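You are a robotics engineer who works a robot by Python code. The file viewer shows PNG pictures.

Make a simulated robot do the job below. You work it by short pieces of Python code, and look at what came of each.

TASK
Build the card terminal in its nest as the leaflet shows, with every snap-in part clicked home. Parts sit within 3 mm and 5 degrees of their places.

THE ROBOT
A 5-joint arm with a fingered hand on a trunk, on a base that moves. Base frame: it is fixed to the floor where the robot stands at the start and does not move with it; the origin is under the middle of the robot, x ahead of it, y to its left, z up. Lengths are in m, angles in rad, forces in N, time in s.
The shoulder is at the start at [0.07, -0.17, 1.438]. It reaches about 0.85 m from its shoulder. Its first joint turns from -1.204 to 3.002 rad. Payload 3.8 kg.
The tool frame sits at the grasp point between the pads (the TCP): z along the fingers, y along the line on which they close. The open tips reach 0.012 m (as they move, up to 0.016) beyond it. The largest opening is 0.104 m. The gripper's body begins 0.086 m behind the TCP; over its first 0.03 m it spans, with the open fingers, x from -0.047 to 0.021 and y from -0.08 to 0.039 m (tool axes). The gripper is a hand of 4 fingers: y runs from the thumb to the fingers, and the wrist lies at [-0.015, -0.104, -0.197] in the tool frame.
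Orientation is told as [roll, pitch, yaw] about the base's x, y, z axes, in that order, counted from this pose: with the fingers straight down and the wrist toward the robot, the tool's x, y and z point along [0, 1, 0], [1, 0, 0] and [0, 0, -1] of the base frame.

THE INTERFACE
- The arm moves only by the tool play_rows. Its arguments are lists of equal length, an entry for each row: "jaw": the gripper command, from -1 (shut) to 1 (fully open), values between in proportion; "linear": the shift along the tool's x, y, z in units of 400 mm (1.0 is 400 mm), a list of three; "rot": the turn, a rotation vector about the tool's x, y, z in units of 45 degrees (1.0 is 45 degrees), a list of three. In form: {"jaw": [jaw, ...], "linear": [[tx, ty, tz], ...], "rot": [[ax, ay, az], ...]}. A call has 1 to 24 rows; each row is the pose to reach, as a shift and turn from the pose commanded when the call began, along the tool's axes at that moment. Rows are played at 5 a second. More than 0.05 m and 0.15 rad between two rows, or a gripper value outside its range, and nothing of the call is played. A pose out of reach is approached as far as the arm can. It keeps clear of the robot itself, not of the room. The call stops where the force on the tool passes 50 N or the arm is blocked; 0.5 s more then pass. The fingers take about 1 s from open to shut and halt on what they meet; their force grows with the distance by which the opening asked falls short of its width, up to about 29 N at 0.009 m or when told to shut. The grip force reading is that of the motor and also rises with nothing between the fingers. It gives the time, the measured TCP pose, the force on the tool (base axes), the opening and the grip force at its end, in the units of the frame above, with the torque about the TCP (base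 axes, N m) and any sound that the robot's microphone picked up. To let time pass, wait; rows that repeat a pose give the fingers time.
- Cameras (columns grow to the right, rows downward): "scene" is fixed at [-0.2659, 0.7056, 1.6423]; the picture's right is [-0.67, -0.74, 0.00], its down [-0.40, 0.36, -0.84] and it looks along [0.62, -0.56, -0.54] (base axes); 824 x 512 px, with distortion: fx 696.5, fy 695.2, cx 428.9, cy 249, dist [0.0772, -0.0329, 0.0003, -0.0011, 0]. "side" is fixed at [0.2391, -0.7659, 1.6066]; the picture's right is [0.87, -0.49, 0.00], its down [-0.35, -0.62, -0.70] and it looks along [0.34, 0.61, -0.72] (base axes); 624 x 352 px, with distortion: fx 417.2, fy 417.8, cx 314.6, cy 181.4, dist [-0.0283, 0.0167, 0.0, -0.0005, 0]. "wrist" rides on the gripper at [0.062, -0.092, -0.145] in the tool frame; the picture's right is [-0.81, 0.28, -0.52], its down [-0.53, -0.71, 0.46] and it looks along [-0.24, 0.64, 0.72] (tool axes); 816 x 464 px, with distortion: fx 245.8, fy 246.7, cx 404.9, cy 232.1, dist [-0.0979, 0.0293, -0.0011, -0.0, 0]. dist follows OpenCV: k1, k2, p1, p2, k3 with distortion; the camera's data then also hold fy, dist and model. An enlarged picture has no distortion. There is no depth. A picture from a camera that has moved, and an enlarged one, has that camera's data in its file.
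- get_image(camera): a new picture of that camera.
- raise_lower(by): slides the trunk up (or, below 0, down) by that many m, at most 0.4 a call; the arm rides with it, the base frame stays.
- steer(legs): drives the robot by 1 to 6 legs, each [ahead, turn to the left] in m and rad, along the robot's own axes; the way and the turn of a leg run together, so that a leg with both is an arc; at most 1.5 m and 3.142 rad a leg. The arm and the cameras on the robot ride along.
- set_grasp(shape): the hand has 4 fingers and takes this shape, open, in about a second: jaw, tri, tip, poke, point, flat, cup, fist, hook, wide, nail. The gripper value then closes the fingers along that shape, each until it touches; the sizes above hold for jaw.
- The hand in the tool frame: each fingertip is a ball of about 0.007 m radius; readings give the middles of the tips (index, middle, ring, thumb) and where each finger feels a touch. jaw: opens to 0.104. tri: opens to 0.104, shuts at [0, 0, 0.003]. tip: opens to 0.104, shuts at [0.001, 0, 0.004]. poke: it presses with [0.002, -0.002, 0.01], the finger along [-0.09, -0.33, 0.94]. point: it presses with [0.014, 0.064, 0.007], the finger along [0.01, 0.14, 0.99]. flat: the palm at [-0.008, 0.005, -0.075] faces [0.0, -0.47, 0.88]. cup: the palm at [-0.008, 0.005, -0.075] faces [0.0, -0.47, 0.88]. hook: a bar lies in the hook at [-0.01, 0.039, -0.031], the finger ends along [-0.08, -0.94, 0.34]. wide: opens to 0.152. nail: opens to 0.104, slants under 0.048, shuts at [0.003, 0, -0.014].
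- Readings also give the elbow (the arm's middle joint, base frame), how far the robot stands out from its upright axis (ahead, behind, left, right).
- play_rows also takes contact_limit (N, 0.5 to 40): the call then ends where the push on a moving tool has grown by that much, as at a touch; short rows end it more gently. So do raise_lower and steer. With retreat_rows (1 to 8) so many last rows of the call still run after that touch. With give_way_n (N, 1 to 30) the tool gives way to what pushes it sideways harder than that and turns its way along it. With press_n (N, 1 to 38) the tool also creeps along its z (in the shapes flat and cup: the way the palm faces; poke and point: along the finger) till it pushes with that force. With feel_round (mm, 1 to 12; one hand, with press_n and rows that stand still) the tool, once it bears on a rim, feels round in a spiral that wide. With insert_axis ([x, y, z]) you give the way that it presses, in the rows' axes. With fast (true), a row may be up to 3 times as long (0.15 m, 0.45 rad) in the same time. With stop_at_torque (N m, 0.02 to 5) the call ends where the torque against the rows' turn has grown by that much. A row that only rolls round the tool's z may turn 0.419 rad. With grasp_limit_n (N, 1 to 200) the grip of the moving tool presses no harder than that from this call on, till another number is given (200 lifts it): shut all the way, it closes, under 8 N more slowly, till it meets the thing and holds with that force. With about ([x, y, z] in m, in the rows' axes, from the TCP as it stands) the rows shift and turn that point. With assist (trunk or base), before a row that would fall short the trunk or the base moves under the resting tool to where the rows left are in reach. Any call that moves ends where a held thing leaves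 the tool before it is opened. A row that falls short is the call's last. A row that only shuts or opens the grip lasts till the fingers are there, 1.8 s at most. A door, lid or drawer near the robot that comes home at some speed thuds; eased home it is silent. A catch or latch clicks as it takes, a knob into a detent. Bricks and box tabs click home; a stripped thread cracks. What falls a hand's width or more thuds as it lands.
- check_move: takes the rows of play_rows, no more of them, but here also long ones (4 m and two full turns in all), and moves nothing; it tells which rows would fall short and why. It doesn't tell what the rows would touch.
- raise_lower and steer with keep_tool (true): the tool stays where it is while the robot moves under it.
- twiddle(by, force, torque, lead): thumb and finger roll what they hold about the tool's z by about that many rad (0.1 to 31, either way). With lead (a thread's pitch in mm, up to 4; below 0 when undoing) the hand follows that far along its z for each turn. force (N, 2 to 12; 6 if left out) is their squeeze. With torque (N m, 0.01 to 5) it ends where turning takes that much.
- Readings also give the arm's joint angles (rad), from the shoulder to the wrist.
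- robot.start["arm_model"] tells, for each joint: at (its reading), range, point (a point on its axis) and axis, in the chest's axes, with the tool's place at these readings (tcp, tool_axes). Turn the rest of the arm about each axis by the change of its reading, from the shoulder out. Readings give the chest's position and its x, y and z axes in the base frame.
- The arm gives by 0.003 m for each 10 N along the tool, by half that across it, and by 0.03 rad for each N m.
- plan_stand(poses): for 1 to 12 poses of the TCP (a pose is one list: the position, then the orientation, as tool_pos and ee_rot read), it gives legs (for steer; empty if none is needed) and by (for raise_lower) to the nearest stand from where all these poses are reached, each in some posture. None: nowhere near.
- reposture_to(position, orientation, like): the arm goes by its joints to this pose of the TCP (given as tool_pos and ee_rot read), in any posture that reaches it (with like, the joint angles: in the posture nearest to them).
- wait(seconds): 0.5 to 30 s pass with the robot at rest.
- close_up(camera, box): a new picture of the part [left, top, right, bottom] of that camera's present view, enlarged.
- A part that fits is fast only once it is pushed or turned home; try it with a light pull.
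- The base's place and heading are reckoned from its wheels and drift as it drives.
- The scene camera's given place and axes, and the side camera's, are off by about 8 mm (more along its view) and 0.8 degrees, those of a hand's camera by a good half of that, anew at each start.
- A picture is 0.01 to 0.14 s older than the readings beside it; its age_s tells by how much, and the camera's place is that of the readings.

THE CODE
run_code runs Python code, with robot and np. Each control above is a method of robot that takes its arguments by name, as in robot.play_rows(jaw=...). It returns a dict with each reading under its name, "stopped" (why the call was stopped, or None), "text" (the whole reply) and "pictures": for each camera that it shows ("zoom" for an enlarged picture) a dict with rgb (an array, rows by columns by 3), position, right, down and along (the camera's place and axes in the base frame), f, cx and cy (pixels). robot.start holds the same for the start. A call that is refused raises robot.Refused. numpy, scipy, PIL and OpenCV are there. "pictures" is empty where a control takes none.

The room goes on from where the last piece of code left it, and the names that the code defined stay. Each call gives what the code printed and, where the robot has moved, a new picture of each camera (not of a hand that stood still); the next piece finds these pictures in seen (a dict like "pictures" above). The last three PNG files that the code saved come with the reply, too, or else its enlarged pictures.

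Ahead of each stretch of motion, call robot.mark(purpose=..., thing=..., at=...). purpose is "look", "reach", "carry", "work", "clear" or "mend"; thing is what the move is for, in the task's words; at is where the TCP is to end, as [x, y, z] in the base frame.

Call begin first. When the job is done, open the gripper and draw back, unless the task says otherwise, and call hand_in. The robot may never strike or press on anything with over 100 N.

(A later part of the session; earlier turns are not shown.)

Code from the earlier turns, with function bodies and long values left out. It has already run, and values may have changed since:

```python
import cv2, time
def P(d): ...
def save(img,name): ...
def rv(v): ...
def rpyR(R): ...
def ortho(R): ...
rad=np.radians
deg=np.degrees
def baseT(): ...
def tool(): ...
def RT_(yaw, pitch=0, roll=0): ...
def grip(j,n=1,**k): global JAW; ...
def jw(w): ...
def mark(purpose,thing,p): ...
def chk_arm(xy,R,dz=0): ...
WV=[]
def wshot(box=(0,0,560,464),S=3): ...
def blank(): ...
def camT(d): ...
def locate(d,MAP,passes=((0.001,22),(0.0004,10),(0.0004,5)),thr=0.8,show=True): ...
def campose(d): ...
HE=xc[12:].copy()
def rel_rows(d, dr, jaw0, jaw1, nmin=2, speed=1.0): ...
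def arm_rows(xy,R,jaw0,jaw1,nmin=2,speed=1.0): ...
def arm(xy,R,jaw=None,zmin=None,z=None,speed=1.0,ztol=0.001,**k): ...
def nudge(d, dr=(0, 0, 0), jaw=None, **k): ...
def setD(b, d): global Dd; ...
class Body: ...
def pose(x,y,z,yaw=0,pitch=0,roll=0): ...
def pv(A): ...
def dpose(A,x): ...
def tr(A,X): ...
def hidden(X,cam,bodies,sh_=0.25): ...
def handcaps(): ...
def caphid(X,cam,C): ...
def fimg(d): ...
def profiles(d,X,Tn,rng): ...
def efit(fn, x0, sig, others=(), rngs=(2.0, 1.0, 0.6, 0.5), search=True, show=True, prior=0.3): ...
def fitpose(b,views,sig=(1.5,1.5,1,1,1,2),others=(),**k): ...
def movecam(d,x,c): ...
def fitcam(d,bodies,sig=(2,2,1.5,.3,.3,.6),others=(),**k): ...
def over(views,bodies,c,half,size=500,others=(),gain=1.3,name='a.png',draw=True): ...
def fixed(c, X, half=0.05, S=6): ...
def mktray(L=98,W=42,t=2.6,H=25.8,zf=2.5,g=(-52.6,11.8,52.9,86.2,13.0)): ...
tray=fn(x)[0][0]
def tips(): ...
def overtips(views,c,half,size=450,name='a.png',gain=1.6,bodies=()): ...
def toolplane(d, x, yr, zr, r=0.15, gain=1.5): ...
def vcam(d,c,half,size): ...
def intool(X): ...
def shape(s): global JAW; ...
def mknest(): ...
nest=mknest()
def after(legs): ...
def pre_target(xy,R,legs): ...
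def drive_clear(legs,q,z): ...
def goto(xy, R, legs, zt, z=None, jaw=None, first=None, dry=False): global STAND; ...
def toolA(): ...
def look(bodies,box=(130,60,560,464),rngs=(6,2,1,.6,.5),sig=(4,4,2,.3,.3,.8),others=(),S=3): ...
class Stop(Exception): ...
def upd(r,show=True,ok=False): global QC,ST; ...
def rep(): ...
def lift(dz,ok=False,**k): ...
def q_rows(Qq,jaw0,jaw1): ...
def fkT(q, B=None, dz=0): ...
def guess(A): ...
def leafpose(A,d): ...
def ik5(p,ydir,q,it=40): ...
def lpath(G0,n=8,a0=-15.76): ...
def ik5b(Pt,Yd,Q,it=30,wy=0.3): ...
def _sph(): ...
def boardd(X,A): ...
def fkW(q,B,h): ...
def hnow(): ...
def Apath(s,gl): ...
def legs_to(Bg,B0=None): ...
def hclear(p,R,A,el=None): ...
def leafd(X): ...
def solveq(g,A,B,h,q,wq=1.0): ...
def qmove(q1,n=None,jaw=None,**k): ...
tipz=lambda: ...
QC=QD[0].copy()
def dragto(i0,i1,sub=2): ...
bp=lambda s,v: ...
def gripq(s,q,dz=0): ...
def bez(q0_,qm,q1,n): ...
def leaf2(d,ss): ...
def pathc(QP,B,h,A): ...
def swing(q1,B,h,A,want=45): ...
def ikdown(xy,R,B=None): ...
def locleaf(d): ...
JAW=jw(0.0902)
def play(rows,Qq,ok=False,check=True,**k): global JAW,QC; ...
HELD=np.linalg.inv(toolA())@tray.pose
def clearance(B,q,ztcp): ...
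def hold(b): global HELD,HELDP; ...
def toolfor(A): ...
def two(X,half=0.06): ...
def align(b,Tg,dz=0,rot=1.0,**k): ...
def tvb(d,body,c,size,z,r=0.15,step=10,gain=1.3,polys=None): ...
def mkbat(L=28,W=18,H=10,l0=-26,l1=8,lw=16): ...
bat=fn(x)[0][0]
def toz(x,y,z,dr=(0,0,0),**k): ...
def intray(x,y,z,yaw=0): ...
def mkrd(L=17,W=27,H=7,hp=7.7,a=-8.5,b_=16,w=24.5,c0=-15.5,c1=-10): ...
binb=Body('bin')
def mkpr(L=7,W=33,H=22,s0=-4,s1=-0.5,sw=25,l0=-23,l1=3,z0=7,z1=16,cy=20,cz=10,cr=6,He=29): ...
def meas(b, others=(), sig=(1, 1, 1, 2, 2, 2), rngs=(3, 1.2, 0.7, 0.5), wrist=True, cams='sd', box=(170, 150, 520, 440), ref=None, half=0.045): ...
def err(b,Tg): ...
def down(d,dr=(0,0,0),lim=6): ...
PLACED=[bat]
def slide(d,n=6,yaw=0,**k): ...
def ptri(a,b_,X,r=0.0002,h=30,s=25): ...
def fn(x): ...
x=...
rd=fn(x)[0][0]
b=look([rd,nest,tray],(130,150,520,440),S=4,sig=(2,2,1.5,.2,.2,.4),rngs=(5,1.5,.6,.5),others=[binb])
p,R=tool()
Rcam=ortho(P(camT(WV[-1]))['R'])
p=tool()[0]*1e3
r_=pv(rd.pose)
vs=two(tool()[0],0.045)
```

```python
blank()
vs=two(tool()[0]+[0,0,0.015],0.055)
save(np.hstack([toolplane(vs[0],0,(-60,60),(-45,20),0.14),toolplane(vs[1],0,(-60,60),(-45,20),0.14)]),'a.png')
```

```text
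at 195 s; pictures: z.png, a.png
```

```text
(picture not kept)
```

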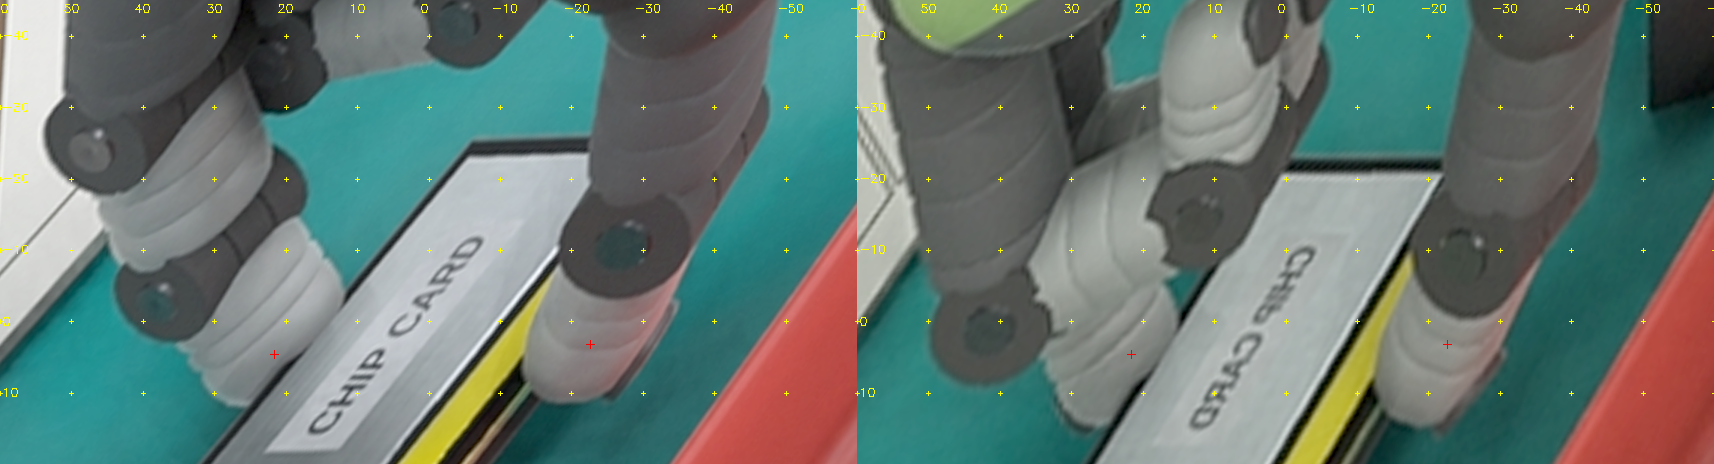

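```python
blank()
def tilted(A,c,pitch=0,roll=0):
    A=A.copy();cw=tr(A,np.array([c],float))[0];Rr=rv([0,rad(pitch),0])@rv([rad(roll),0,0]);A[:3,3]=cw+Rr@(A[:3,3]-cw);A[:3,:3]=Rr@A[:3,:3];return A
SEAT=intray(-63,0,3.0);TG_=tilted(SEAT,(0,0,4.6),6);p,R=toolfor(TG_);print(p,deg(rpyR(R)),ikdown(p[:2],R))
mark('carry','card reader',p+[0,0,0.012])
rows,zs,Qq=arm_rows(p[:2],R,JAW,JAW);print(zs.round(3))
arm(p[:2],R,zmin=0.062,z=0.058)
rd.pose=toolA()@HELD
vs=meas(rd,[bat],sig=(3,3,2,3,3,3),rngs=(7,2,.8,.5));print(err(rd,TG_),ST.get('touch'));hold(rd);print(pv(HELD))
overtips(vs,tool()[0]*1e3-[0,0,15],55,420,bodies=[rd,tray])
```

```text
[-0.0625  0.0007  0.024 ] [ 0.2815  5.0834 -0.9144] (array([-0.9607,  1.1526,  1.1434,  0.2364,  1.4422]), np.float64(2.2691882603534317e-16), np.float64(0.09755609108932464), np.float64(-0.5436734483727094))
[ 0.019  0.013 -0.002 -0.023 -0.045 -0.061 -0.07  -0.074 -0.075]
t=199.7 tcp [-63.2   1.7  59.5] rpy [ 0.    5.33 -1.02] F [-0.1, 0.2, -0.1] w 0.0316 gf 5.9  
fit [((720, 589), 'inl 544', '0.06')] sd [0.04 0.06 0.2  0.1  0.06 0.03]
cam moved [ 2.27 -0.16 -1.57  0.06 -0.59 -0.09]
tcp moved by [ 2.27 -0.16 -1.57] turn [ 0.06 -0.59 -0.09]
fit [((219, 204), 'inl 190', '0.10'), ((273, 3), 'inl 2', '0.13'), ((270, 154), 'inl 100', '0.18')] sd [0.1  0.08 0.14 0.28 0.29 0.2 ]
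reader [-64.02   0.5   46.69  -0.99   6.23  -1.01]
in shell [-63.8    0.14  36.71  -0.86   6.18  -0.99]
[-0.29  0.15 33.68 -0.97  0.19 -0.76] [[-0.0005, 0.0175, 0.0042], None, None, [0.0004, -0.0177, 0.0027]]
[ -1.06  -2.02  11.51  89.88  -0.9  178.98]
at 200 s; pictures: scene, wrist, side, z.png, a.png
```

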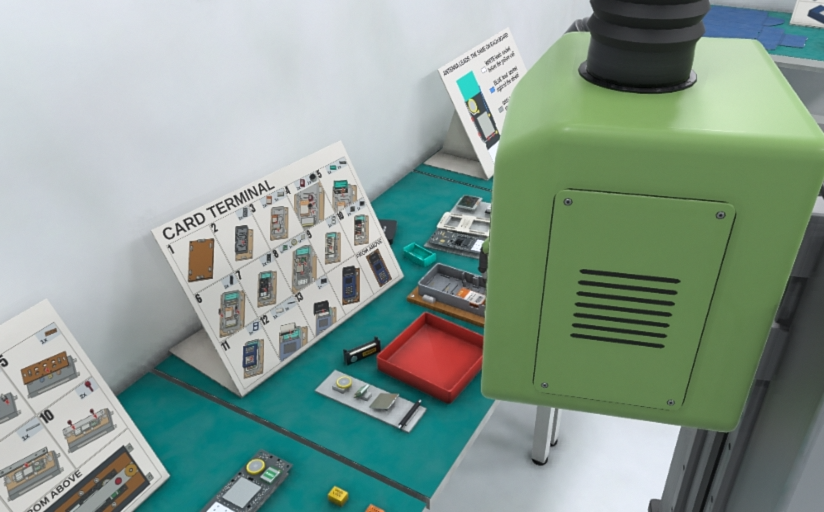

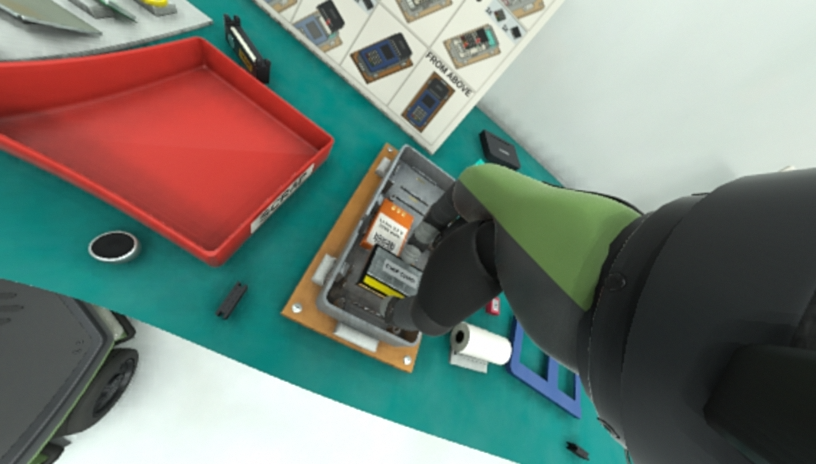

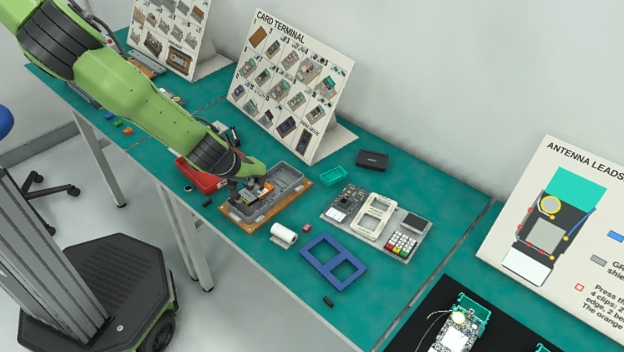

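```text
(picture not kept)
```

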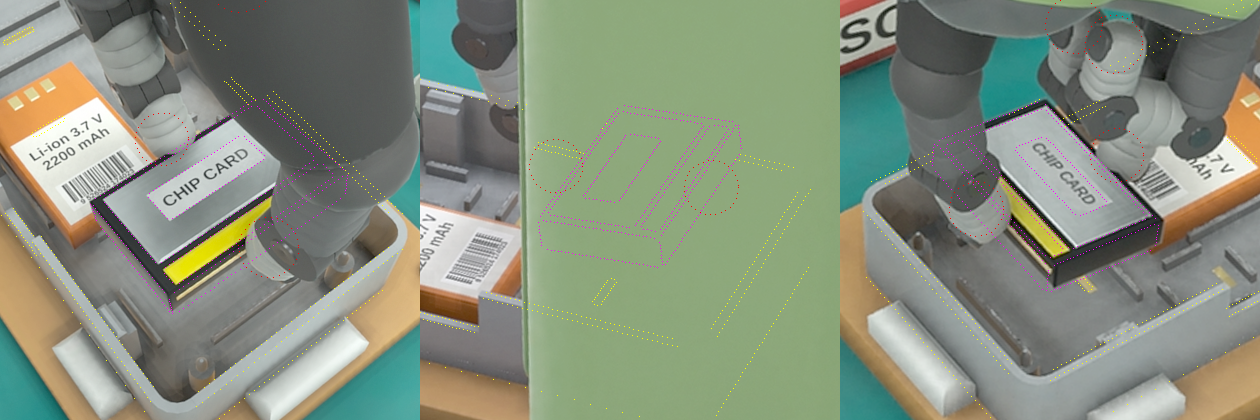

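```python
blank()
d=WV[-1];b0=d['loc'];c=tool()[0];oth=[rd,bat]
for x0 in ([0,0,0,0,0,0],[-2,0,1.5,0,.5,0],[-1,0,2,0,.4,0]):
    b1=fitcam(movecam(b0,np.array(x0,float),c),[tray,nest,bat],sig=(2,2,2,.6,.6,.4),rngs=(2,1,.6,.5,.5),search=False,others=[rd]);pa,Ra=campose(b0);pb,Rb=campose(b1);print(((pb+Rb@Ra.T@(c-pa)-c)*1e3).round(2),deg(cv2.Rodrigues(Rb@Ra.T)[0].ravel()).round(2))
sd_=fixed('d',np.array([-0.02,0,0.03]),0.1);P0=tray.pose.copy();fitpose(tray,[sd_],sig=(.5,.5,.05,.05,.05,.3),rngs=(1.5,.6,.5),others=[rd,bat,nest]);print(pv(P0));tray.pose=P0
fitpose(rd,[b1,sd_],sig=(1,1,1,2,2,2),rngs=(3,1,.6,.5),others=[tray])
over([b1,sd_],[rd,tray,nest],(-60,0,30),60,700)
```

```text
fit [((900, 741), 'inl 630', '0.11')] sd [0.04 0.07 0.19 0.11 0.06 0.03]
cam moved [ 0.05  0.1  -0.04 -0.55  0.01  0.04]
[ 0.05  0.1  -0.04] [-0.55  0.01  0.04]
fit [((892, 582), 'inl 473', '0.10')] sd [0.06 0.07 0.26 0.11 0.08 0.03]
cam moved [-0.42  0.04 -2.04 -0.56 -0.68  0.05]
[-2.44  0.06 -0.57] [-0.56 -0.18  0.05]
fit [((900, 739), 'inl 625', '0.11')] sd [0.04 0.06 0.19 0.11 0.06 0.03]
cam moved [ 1.06  0.09 -1.99 -0.55 -0.38  0.04]
[ 0.05  0.11 -0.  ] [-0.55  0.02  0.04]
fit [((504, 490), 'inl 483', '0.02')] sd [0.07 0.08 0.09 0.06 0.04 0.04]
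tray [ 0.3  -0.13  9.94  0.26  0.05  0.01]
[-0.25  0.21  9.93 -0.12  0.05 -0.02]
fit [((222, 206), 'inl 179', '0.08'), ((270, 160), 'inl 84', '0.22')] sd [0.1  0.08 0.14 0.27 0.29 0.2 ]
reader [-63.94   0.63  46.58  -0.85   6.33  -1.01]
at 200 s; pictures: z.png, a.png
```

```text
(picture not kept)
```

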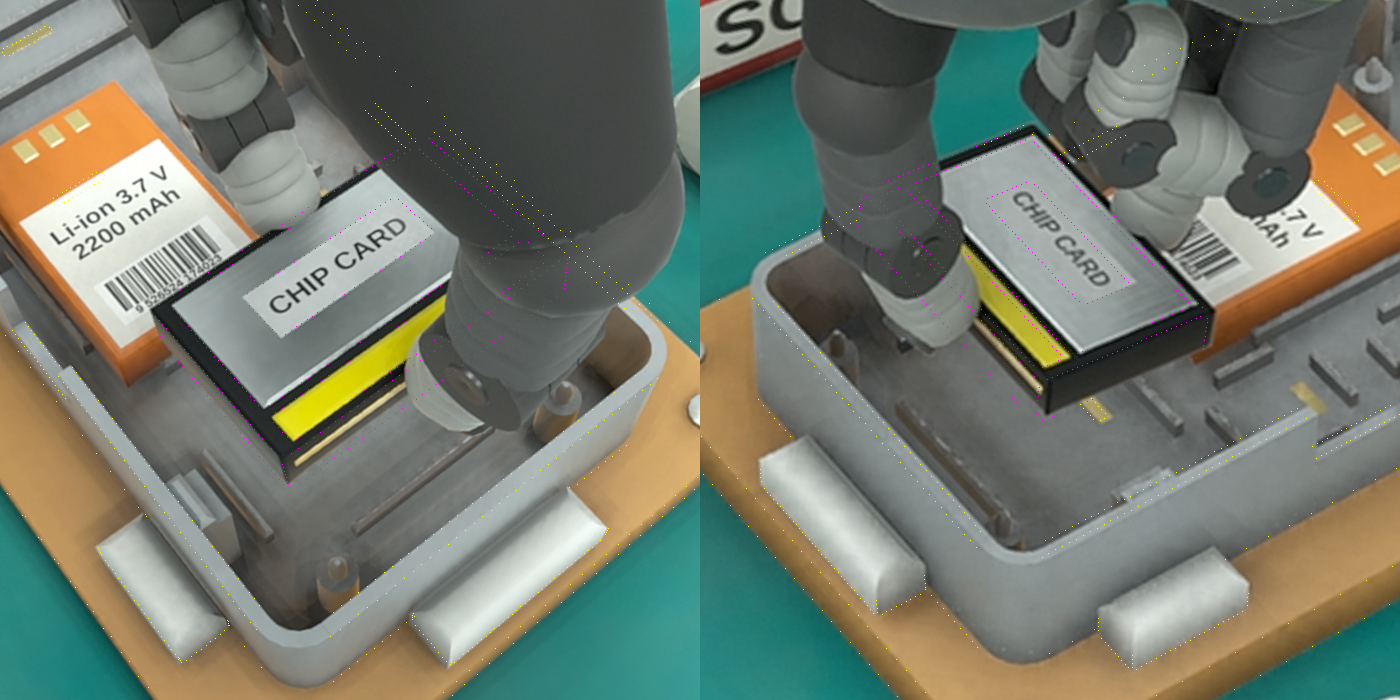

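```python
blank()
lib=r'''
def settray(A):
    Dl=A@np.linalg.inv(tray.pose);tray.pose=A
    for b in PLACED: b.pose=Dl@b.pose
def meas(b,others=(),sig=(1,1,1,2,2,2),rngs=(3,1.2,.7,.5),wrist=True,cams='sd',box=(170,150,520,440),wide=False,wv=None):
    oth=[o for o in list(PLACED)+list(others) if o is not b]
    fv=[fixed(c,np.array([0,0,0.03]),0.115) for c in cams]
    P0=tray.pose.copy();fitpose(tray,fv,sig=(.4,.4,.03,.02,.02,.25),rngs=(1.5,.6,.5),others=oth+[nest]+([b] if b else []),show=False);A=tray.pose;tray.pose=P0;settray(A)
    vs=[]
    if wrist:
        if wv is None: vs.append(look([tray,nest],box,S=4,sig=(6,6,2,.3,.3,1) if wide else (1.5,1.5,1.5,.25,.25,.3),rngs=(14,4,1.5,.6,.5) if wide else (4,1.5,.6,.5),others=([b] if b else [])+oth))
        else: vs.append(fitcam(wv,[tray,nest],sig=(1.5,1.5,1.5,.5,.5,.3),rngs=(3,1.5,.6,.5),others=[b]+oth))
    vs+=fv
    if b is not None:
        if wide: b.pose=toolA()@HELD
        fitpose(b,vs,sig=sig,rngs=rngs,others=[tray]+oth);print('in shell',pv(np.linalg.inv(tray.pose)@b.pose))
    return vs
'''
open('lib15.py','w').write(lib);exec(lib)
bat.pose=intray(-4.5,13,3.05)
vs=meas(rd,cams='d',wv=b0);setD(vs[0],d)
TG_=tilted(intray(-63,0,3.0),(0,0,4.6),6);print(err(rd,TG_))
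align(rd,TG_,12.5)
vs=meas(rd,cams='d');TG_=tilted(intray(-63,0,3.0),(0,0,4.6),6);print(err(rd,TG_),ST.get('touch'))
over(vs,[rd,tray],(-63,0,30),50,550)
```

```text
tray [ 0.37 -0.14  9.93  0.24  0.07 -0.01]
fit [((745, 702), 'inl 661', '0.04')] sd [0.03 0.06 0.15 0.07 0.05 0.02]
cam moved [ 0.26 -0.47  1.86 -0.09  0.54  0.27]
fit [((221, 205), 'inl 190', '0.08'), ((277, 216), 'inl 168', '0.05')] sd [0.09 0.07 0.12 0.25 0.24 0.16]
reader [-63.29  -0.34  47.64  -0.56   6.43  -1.04]
in shell [-63.7    0.05  37.63  -0.8    6.36  -1.03]
tcp moved by [ 0.26 -0.47  1.86] turn [-0.03 -0.06  0.27]
[-0.18  0.06 34.6  -1.04  0.37 -0.69]
align by [  0.09  -0.25 -22.06] [ 1.04 -0.37  0.69]
t=201.4 tcp [-61.8   1.3  37.4] rpy [ 1.32  4.93 -0.04] F [-0.3, -0.2, -0.8] w 0.0316 gf 6.1  
tray [ 0.37 -0.13  9.93  0.25  0.08 -0.01]
fit [((681, 638), 'inl 610', '0.04')] sd [0.04 0.04 0.14 0.08 0.05 0.02]
cam moved [ 0.26 -0.7   0.19 -0.21 -0.05  0.04]
tcp moved by [ 0.26 -0.7   0.19] turn [-0.21 -0.05  0.04]
fit [((222, 214), 'inl 188', '0.06'), ((278, 243), 'inl 214', '0.06')] sd [0.08 0.07 0.11 0.25 0.23 0.16]
reader [-63.07   0.4   26.71   0.55   6.21   0.69]
in shell [-63.46   0.81  16.69   0.3    6.13   0.69]
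[ 0.04  0.81 13.67  0.66  0.14  0.23] [[0.0, 0.0172, 0.0042], None, None, [-0.0002, -0.0174, 0.0028]]
at 201 s; pictures: scene, wrist, side, z.png, a.png
```

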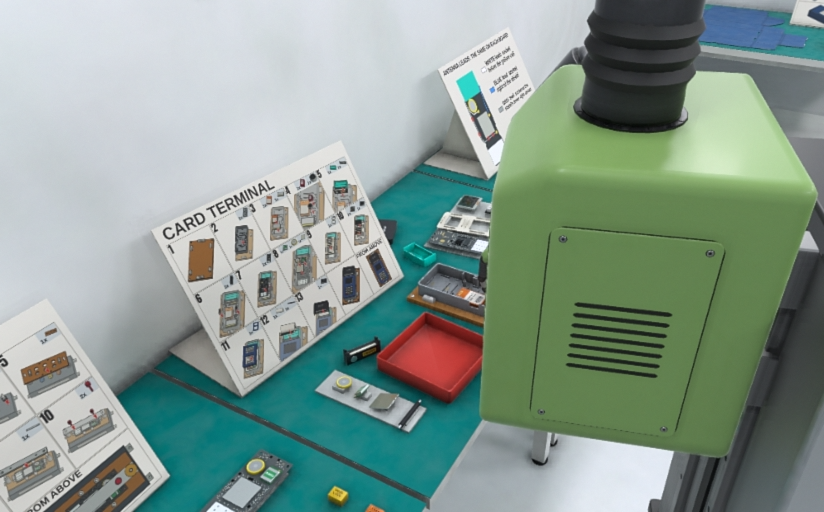

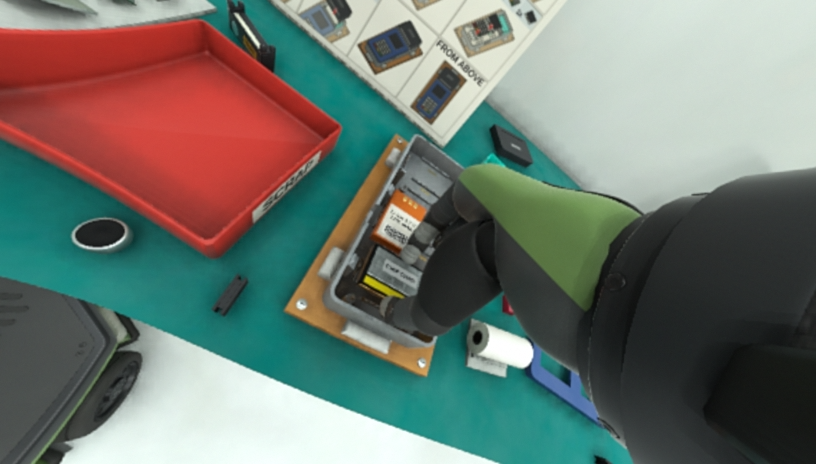

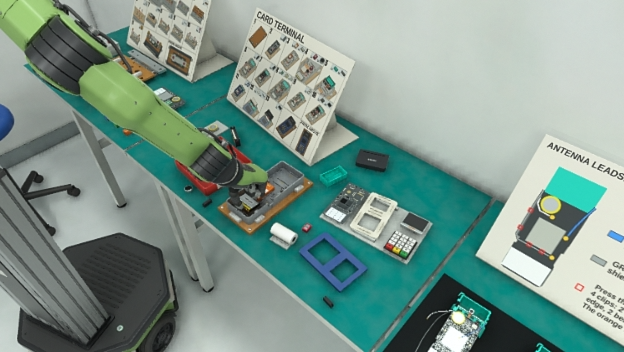

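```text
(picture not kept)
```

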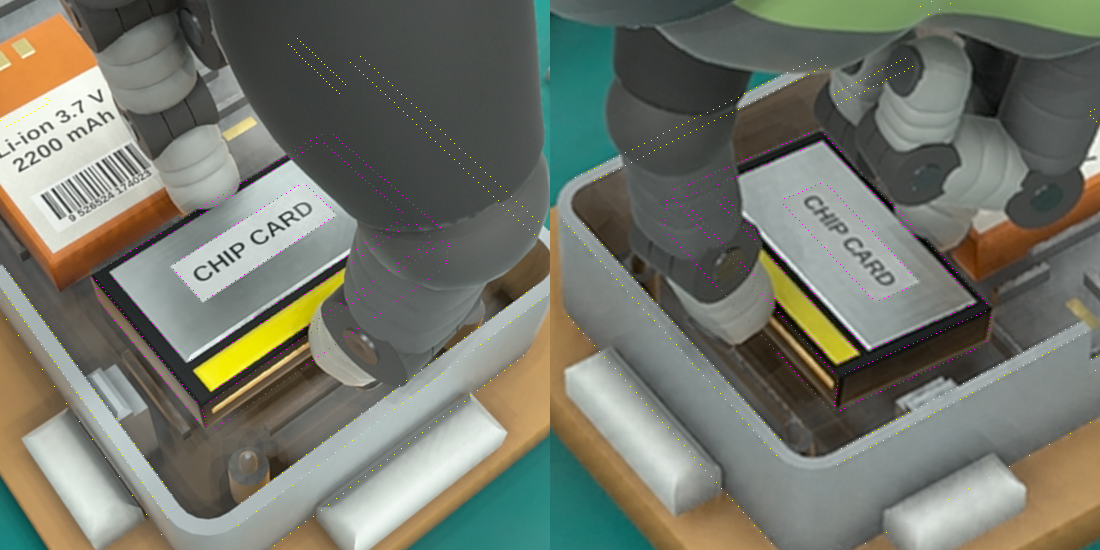

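```python
blank()
import inspect, glob
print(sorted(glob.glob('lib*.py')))
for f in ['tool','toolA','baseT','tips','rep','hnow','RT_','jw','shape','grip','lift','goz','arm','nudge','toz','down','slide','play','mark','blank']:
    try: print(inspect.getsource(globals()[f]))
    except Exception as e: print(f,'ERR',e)
```

```text
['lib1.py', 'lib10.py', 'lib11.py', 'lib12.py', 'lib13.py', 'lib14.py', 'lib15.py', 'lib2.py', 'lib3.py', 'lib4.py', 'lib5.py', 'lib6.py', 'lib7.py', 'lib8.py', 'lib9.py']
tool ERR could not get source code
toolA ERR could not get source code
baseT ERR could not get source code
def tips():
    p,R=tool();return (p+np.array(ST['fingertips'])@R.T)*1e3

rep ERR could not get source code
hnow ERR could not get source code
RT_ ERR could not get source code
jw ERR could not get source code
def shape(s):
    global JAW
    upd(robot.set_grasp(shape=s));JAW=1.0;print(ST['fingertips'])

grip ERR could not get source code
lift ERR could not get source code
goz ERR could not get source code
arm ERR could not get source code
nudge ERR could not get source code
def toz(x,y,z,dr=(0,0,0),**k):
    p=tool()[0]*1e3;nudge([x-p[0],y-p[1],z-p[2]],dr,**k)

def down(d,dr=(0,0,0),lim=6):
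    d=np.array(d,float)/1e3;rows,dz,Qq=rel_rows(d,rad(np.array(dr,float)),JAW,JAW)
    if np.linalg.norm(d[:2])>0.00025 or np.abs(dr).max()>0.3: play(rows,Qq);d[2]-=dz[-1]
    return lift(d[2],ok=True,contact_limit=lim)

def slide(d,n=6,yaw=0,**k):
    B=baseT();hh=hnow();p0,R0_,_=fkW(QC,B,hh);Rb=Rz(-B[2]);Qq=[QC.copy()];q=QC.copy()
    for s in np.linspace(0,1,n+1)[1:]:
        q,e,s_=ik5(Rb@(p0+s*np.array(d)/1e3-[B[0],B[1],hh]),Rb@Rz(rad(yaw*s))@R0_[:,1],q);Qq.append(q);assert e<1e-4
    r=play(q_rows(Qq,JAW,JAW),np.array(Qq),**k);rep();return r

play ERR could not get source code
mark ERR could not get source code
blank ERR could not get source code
at 201 s; pictures: z.png
```

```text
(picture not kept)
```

```python
blank()
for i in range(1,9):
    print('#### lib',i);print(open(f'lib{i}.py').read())
```

```text
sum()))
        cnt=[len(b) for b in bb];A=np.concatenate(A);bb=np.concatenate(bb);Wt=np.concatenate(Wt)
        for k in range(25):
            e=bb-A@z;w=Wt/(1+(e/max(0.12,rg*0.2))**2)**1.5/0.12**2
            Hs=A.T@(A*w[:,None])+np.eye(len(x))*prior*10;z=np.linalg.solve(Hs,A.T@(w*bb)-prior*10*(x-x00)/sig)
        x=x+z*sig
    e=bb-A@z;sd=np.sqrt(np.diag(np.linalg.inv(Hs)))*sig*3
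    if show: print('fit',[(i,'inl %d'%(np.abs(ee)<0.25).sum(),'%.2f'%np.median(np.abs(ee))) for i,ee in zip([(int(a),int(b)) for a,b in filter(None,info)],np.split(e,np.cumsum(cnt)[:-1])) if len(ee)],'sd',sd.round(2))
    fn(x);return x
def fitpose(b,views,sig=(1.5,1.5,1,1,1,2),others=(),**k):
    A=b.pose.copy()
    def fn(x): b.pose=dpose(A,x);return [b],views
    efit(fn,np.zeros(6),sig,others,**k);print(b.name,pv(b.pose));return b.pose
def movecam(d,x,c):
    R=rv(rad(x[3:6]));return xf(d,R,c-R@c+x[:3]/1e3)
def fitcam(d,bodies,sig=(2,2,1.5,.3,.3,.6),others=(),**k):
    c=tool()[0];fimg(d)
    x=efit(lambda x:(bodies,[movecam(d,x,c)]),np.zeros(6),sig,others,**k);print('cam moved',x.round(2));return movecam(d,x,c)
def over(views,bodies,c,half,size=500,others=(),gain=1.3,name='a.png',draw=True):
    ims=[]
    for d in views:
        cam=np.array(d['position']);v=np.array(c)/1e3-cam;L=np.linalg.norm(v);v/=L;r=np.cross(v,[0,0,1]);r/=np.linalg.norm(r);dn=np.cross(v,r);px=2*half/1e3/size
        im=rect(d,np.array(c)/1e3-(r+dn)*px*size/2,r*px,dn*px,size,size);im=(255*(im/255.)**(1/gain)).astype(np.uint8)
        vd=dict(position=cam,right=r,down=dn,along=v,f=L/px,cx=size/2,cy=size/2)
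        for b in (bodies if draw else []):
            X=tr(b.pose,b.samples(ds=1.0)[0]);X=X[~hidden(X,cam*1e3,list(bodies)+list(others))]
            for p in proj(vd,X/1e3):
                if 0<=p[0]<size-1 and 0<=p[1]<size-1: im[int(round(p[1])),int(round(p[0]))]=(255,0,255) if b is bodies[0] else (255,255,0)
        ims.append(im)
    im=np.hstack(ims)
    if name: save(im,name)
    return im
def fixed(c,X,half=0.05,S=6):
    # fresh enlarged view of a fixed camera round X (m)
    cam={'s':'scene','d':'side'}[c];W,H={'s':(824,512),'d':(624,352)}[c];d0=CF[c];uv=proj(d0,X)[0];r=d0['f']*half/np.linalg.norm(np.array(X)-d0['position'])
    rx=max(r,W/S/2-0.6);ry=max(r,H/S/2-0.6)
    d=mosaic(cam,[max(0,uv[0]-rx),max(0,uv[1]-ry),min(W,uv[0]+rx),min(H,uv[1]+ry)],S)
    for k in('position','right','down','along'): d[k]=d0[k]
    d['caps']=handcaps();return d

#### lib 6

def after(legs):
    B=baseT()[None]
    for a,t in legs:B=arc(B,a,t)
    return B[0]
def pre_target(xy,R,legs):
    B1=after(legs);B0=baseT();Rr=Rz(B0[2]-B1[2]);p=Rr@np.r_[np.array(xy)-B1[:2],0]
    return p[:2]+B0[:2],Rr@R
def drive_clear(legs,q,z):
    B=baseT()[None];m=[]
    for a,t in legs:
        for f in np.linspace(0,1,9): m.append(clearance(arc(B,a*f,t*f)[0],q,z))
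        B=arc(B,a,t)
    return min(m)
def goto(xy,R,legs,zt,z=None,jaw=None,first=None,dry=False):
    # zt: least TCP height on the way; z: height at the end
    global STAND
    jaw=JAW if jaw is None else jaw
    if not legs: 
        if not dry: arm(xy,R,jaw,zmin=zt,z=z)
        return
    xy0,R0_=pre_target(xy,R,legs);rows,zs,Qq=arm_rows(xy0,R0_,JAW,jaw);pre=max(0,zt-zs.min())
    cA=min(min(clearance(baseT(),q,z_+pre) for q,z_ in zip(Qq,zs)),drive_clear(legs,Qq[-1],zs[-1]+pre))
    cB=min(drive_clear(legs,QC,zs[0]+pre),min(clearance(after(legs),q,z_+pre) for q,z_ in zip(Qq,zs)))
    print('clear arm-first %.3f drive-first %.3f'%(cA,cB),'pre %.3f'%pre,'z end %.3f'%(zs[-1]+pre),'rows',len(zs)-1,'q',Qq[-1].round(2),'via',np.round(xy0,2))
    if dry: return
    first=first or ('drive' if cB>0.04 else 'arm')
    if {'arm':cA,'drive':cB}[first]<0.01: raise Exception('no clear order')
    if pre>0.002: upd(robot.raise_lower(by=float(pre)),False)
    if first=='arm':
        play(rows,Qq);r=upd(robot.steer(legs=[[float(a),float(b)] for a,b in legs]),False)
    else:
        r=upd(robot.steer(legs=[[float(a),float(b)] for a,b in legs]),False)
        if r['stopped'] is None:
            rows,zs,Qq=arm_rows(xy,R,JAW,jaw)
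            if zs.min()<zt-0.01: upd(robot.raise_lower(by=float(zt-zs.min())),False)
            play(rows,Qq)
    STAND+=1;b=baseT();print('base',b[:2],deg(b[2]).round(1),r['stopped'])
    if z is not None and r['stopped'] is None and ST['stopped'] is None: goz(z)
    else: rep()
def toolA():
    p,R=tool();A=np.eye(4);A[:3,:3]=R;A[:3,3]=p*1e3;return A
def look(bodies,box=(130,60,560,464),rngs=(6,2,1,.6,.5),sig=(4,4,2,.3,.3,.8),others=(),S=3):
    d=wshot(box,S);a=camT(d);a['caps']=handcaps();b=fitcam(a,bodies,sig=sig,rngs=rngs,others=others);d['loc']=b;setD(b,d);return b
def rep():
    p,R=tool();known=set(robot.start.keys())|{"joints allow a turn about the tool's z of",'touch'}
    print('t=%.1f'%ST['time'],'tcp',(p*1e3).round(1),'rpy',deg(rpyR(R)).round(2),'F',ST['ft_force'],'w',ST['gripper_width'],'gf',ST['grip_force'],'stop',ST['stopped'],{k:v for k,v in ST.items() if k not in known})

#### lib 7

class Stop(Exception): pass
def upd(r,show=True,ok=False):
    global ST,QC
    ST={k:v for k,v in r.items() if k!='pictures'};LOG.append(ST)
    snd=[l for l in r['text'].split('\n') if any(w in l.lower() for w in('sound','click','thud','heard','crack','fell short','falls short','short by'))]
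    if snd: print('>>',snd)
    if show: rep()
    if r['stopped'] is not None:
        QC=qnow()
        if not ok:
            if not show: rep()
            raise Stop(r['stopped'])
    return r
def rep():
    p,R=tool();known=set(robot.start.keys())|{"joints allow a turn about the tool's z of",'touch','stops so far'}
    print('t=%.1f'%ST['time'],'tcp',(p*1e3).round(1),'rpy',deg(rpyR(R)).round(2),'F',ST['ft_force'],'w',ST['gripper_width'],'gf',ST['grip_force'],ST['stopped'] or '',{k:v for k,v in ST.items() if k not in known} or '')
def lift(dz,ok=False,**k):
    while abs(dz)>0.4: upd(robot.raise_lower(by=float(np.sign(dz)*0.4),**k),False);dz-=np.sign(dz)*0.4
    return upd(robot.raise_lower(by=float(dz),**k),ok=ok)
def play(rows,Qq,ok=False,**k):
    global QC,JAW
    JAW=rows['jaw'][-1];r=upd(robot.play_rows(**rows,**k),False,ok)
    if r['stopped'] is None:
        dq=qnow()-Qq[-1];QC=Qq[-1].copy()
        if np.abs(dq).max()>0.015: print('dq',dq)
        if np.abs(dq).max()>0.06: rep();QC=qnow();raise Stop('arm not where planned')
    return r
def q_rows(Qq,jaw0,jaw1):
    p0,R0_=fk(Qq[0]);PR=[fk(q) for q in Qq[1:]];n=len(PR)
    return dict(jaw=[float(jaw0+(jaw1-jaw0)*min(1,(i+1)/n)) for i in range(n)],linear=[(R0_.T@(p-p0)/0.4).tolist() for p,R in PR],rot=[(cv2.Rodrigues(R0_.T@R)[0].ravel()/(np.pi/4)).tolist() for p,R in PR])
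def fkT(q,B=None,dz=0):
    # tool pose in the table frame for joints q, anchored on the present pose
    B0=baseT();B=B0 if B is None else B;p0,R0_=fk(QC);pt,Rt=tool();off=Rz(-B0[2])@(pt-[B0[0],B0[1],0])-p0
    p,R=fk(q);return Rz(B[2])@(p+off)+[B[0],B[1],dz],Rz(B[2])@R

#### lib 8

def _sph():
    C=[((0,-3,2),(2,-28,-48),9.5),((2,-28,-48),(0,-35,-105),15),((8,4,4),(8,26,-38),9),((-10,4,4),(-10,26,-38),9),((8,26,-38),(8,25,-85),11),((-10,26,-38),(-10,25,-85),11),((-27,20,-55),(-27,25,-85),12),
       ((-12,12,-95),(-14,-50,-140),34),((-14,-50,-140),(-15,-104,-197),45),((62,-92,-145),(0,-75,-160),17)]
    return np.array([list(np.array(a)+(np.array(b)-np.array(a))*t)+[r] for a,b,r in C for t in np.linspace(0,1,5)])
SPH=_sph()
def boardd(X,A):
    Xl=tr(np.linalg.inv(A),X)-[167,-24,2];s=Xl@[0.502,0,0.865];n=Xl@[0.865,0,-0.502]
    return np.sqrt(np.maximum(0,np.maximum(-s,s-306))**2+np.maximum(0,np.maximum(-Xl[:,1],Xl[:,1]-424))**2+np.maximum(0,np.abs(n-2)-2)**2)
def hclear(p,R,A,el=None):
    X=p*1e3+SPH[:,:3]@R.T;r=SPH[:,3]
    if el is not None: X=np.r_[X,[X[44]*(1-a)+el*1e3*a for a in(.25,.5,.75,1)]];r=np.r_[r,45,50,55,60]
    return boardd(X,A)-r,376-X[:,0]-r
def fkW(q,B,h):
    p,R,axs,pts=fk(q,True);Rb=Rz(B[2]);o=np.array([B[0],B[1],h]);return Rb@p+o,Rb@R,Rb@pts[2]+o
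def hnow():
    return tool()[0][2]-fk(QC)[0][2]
at 201 s; pictures: z.png
```

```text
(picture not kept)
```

```python
blank()
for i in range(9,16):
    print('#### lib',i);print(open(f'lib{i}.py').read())
```

```text
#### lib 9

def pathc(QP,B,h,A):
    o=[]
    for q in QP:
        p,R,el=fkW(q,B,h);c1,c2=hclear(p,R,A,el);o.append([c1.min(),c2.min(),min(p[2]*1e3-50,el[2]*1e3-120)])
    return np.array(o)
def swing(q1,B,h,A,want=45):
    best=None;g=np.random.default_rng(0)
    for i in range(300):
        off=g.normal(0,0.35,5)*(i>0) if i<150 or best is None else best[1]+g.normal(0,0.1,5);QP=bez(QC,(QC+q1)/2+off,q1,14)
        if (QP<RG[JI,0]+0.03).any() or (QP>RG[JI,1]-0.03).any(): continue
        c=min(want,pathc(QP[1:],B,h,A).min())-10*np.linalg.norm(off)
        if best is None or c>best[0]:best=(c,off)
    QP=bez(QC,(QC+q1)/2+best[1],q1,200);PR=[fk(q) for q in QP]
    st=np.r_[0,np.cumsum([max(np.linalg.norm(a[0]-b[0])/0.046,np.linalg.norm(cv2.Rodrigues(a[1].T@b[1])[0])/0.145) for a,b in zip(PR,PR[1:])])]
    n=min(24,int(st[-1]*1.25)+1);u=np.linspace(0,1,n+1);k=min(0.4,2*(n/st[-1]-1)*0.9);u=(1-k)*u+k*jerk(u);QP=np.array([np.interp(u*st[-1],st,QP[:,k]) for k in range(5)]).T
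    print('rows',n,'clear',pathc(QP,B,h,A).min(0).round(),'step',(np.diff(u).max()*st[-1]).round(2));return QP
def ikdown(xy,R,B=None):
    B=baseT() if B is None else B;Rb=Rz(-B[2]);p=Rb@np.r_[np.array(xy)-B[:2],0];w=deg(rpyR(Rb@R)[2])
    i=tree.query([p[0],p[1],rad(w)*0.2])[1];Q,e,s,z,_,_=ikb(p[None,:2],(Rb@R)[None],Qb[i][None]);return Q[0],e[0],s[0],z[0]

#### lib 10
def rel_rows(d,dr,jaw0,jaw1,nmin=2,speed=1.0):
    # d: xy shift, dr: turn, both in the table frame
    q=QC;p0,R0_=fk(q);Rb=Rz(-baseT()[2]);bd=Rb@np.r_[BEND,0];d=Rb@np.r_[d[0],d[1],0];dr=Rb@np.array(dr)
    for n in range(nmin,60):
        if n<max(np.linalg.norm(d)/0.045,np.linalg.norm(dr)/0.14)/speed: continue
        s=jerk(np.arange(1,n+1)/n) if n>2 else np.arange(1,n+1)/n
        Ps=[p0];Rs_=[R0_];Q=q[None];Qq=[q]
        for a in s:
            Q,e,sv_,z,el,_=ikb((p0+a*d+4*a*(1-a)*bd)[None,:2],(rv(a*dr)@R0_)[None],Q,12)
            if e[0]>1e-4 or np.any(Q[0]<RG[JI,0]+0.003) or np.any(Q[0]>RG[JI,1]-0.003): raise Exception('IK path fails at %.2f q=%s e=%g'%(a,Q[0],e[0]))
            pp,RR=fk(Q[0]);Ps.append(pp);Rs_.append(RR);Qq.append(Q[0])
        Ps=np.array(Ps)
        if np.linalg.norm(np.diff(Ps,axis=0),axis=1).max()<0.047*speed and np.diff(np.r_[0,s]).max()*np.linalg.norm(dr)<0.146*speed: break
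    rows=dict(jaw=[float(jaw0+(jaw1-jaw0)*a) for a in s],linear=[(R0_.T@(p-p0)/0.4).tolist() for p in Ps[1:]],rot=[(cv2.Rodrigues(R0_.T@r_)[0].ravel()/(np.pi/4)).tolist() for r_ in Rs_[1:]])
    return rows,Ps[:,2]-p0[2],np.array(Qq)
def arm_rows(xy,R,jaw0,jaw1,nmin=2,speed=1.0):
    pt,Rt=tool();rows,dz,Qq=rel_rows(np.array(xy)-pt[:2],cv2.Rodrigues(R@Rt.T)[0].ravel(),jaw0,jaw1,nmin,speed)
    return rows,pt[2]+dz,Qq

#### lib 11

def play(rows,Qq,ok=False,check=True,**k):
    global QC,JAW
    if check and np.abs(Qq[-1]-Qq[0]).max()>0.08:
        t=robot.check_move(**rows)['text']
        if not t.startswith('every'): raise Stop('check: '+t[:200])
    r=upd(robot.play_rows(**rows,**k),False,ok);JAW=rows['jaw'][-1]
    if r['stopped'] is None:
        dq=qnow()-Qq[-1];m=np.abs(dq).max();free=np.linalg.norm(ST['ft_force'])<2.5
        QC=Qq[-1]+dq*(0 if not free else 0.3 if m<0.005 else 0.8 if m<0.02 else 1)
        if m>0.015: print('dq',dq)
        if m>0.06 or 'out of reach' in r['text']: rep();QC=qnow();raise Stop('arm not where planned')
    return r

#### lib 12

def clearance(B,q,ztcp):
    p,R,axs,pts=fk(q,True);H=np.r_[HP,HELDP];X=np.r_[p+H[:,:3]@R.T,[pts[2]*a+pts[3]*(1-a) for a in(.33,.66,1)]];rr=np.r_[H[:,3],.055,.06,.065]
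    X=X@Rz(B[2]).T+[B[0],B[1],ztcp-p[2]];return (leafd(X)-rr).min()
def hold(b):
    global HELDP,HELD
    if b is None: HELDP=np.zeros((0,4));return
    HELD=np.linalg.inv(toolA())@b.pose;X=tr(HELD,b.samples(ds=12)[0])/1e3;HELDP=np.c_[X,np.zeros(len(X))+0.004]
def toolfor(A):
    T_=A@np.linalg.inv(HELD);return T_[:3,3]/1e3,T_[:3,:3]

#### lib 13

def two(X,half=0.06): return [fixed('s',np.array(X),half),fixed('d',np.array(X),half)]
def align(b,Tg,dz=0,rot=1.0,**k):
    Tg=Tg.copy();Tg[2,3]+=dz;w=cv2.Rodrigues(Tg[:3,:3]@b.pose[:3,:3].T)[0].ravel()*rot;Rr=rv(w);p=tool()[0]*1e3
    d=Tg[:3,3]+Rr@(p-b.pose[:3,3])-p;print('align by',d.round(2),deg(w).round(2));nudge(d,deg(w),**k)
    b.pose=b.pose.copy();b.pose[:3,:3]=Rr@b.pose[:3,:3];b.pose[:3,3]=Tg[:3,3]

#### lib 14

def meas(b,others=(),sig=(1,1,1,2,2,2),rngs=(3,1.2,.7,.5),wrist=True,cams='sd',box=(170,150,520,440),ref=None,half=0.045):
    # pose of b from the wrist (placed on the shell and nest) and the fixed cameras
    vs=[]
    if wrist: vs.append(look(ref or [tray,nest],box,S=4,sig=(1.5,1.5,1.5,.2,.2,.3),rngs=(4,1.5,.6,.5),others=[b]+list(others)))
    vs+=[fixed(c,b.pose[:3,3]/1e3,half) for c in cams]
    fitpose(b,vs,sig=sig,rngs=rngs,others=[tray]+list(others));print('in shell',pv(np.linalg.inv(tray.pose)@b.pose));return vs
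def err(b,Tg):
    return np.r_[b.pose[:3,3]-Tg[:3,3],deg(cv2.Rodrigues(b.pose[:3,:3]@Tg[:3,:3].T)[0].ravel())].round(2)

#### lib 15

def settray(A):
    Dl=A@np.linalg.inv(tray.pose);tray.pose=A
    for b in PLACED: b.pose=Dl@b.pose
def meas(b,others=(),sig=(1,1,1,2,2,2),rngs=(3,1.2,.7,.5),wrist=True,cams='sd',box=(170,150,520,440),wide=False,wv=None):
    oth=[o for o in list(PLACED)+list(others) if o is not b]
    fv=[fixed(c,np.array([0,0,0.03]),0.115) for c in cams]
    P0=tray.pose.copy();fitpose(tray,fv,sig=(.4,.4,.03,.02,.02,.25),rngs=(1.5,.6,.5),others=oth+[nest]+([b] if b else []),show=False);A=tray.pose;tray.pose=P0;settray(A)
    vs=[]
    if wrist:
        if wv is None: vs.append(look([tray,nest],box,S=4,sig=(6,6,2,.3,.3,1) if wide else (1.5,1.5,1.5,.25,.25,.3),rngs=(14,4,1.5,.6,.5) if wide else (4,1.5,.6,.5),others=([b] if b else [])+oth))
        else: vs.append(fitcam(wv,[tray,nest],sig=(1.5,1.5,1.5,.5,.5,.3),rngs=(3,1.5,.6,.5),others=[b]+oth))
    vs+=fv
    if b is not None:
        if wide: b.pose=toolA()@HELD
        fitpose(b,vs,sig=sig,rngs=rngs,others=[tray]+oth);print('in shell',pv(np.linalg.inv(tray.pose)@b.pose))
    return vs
at 201 s; pictures: z.png
```

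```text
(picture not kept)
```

```python
blank()
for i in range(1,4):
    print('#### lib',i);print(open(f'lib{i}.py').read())
```

```text
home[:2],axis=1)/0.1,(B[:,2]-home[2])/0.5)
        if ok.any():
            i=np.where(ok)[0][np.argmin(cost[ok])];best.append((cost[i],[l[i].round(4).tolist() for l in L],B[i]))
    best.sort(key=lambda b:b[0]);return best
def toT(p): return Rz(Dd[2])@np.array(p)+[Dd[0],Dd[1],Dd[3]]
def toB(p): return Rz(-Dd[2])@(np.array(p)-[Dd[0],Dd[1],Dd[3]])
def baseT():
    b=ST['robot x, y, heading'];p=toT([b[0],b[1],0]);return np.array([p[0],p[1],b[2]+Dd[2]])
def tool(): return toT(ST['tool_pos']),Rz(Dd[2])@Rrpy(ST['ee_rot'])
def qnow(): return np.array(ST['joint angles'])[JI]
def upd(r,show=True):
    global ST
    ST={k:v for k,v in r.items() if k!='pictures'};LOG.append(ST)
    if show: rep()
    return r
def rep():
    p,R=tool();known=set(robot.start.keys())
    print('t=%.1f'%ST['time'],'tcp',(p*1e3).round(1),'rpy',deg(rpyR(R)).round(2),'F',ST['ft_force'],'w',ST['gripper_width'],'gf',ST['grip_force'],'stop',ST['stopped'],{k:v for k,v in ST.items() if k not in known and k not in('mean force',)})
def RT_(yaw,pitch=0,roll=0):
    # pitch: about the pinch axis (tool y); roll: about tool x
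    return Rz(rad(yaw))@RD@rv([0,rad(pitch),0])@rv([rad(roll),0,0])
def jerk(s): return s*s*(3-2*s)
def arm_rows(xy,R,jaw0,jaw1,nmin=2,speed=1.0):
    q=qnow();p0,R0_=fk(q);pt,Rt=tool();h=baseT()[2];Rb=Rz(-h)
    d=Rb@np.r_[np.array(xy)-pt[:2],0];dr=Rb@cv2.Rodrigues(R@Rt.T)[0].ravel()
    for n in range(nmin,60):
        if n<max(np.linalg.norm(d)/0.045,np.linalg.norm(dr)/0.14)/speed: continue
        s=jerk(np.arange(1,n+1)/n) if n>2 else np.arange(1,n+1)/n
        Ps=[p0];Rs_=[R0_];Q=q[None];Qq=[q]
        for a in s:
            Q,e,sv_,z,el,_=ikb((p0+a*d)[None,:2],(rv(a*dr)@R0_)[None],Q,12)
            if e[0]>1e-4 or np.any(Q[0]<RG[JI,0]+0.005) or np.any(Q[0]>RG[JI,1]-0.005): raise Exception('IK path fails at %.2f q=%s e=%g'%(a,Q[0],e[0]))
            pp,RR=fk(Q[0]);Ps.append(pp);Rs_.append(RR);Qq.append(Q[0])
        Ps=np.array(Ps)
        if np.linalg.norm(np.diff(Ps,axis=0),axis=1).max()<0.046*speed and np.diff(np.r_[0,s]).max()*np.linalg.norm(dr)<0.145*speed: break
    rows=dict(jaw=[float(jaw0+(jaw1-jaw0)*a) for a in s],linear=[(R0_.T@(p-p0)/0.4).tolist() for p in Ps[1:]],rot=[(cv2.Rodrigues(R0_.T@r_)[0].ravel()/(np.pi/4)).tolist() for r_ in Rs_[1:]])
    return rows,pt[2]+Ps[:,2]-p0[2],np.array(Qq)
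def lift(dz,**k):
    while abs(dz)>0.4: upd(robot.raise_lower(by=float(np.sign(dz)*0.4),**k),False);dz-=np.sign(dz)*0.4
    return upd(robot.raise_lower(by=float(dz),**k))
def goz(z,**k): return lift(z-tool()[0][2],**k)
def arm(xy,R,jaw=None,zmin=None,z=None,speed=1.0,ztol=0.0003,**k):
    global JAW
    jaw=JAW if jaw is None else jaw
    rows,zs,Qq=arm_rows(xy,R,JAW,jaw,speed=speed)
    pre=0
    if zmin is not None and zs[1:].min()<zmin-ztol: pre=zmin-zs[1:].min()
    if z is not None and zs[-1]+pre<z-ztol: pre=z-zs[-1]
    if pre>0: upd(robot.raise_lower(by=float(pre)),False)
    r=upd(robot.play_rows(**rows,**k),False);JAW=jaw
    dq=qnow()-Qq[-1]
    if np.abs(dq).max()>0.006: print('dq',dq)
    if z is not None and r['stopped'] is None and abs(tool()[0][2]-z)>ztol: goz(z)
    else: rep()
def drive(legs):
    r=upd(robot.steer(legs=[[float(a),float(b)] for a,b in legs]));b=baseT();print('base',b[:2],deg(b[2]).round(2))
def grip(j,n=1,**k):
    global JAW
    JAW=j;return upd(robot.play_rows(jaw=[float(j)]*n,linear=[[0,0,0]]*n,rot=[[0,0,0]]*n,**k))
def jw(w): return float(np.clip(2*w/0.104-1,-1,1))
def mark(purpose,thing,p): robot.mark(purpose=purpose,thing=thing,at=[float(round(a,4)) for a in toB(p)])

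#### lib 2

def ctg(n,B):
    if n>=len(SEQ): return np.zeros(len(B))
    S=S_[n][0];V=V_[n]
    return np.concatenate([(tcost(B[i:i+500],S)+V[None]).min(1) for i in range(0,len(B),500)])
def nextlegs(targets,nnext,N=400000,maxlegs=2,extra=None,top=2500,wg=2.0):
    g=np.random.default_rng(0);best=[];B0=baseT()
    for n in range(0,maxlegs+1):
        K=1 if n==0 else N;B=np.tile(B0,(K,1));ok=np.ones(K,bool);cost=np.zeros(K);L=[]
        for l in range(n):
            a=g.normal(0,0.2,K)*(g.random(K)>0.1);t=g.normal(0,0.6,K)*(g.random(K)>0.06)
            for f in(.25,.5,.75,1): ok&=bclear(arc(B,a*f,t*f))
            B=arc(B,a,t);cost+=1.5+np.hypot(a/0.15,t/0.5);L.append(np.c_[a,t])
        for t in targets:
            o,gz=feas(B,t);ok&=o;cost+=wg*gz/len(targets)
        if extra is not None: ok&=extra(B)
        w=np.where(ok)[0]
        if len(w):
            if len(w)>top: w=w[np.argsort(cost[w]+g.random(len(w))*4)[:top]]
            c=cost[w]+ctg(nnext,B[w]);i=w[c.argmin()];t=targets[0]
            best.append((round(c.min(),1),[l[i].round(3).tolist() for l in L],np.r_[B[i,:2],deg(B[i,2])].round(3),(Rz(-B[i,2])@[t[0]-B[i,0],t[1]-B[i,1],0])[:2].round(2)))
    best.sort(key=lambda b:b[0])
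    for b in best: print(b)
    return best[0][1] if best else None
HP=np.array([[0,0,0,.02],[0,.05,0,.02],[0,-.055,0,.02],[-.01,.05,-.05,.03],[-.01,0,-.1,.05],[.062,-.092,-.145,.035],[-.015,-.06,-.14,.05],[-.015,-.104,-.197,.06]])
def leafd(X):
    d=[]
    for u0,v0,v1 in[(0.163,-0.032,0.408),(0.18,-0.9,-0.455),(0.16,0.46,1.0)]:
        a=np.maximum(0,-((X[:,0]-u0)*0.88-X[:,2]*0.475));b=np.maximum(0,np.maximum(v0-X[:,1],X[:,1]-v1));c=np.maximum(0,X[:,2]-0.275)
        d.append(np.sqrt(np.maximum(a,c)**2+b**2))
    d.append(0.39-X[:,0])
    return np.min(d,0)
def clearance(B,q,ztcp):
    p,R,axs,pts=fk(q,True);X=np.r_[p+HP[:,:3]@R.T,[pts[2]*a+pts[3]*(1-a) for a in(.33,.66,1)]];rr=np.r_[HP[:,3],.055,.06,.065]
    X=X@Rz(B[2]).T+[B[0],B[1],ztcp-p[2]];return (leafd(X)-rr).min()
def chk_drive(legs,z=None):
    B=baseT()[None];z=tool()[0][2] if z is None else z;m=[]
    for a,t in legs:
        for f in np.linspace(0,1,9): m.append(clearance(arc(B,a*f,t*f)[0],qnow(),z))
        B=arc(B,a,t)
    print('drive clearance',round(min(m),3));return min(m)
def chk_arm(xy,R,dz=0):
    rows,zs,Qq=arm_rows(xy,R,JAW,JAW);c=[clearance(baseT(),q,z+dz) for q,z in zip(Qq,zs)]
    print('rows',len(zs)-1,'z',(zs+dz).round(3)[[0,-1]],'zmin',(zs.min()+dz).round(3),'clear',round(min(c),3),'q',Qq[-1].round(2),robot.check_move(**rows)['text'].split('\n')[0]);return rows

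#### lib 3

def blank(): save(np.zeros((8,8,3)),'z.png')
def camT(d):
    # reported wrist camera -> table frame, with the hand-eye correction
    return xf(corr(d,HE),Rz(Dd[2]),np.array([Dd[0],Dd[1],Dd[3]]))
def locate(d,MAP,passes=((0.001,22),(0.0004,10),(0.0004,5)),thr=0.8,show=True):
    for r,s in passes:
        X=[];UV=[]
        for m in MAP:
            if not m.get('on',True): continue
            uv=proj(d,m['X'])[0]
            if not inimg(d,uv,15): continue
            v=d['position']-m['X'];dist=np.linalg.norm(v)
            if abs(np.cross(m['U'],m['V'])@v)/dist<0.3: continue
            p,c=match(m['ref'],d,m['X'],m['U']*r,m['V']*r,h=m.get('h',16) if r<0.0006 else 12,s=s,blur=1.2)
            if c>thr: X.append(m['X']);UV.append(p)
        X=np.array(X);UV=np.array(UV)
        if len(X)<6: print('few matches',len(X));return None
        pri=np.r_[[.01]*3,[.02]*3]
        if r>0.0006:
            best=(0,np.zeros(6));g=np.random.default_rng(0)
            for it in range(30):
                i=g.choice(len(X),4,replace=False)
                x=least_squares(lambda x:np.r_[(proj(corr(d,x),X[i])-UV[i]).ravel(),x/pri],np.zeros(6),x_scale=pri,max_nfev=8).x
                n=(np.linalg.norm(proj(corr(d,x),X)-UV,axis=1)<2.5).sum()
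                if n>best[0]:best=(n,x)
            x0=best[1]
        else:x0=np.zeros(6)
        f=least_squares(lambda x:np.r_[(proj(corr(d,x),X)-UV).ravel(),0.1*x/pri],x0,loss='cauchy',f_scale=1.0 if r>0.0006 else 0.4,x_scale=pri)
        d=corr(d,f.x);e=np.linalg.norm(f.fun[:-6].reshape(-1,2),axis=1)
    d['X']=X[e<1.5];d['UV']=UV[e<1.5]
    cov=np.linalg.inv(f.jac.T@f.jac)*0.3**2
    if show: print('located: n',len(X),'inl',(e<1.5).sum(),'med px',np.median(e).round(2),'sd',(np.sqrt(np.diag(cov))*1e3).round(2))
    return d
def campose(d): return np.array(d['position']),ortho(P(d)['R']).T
at 201 s; pictures: z.png
```

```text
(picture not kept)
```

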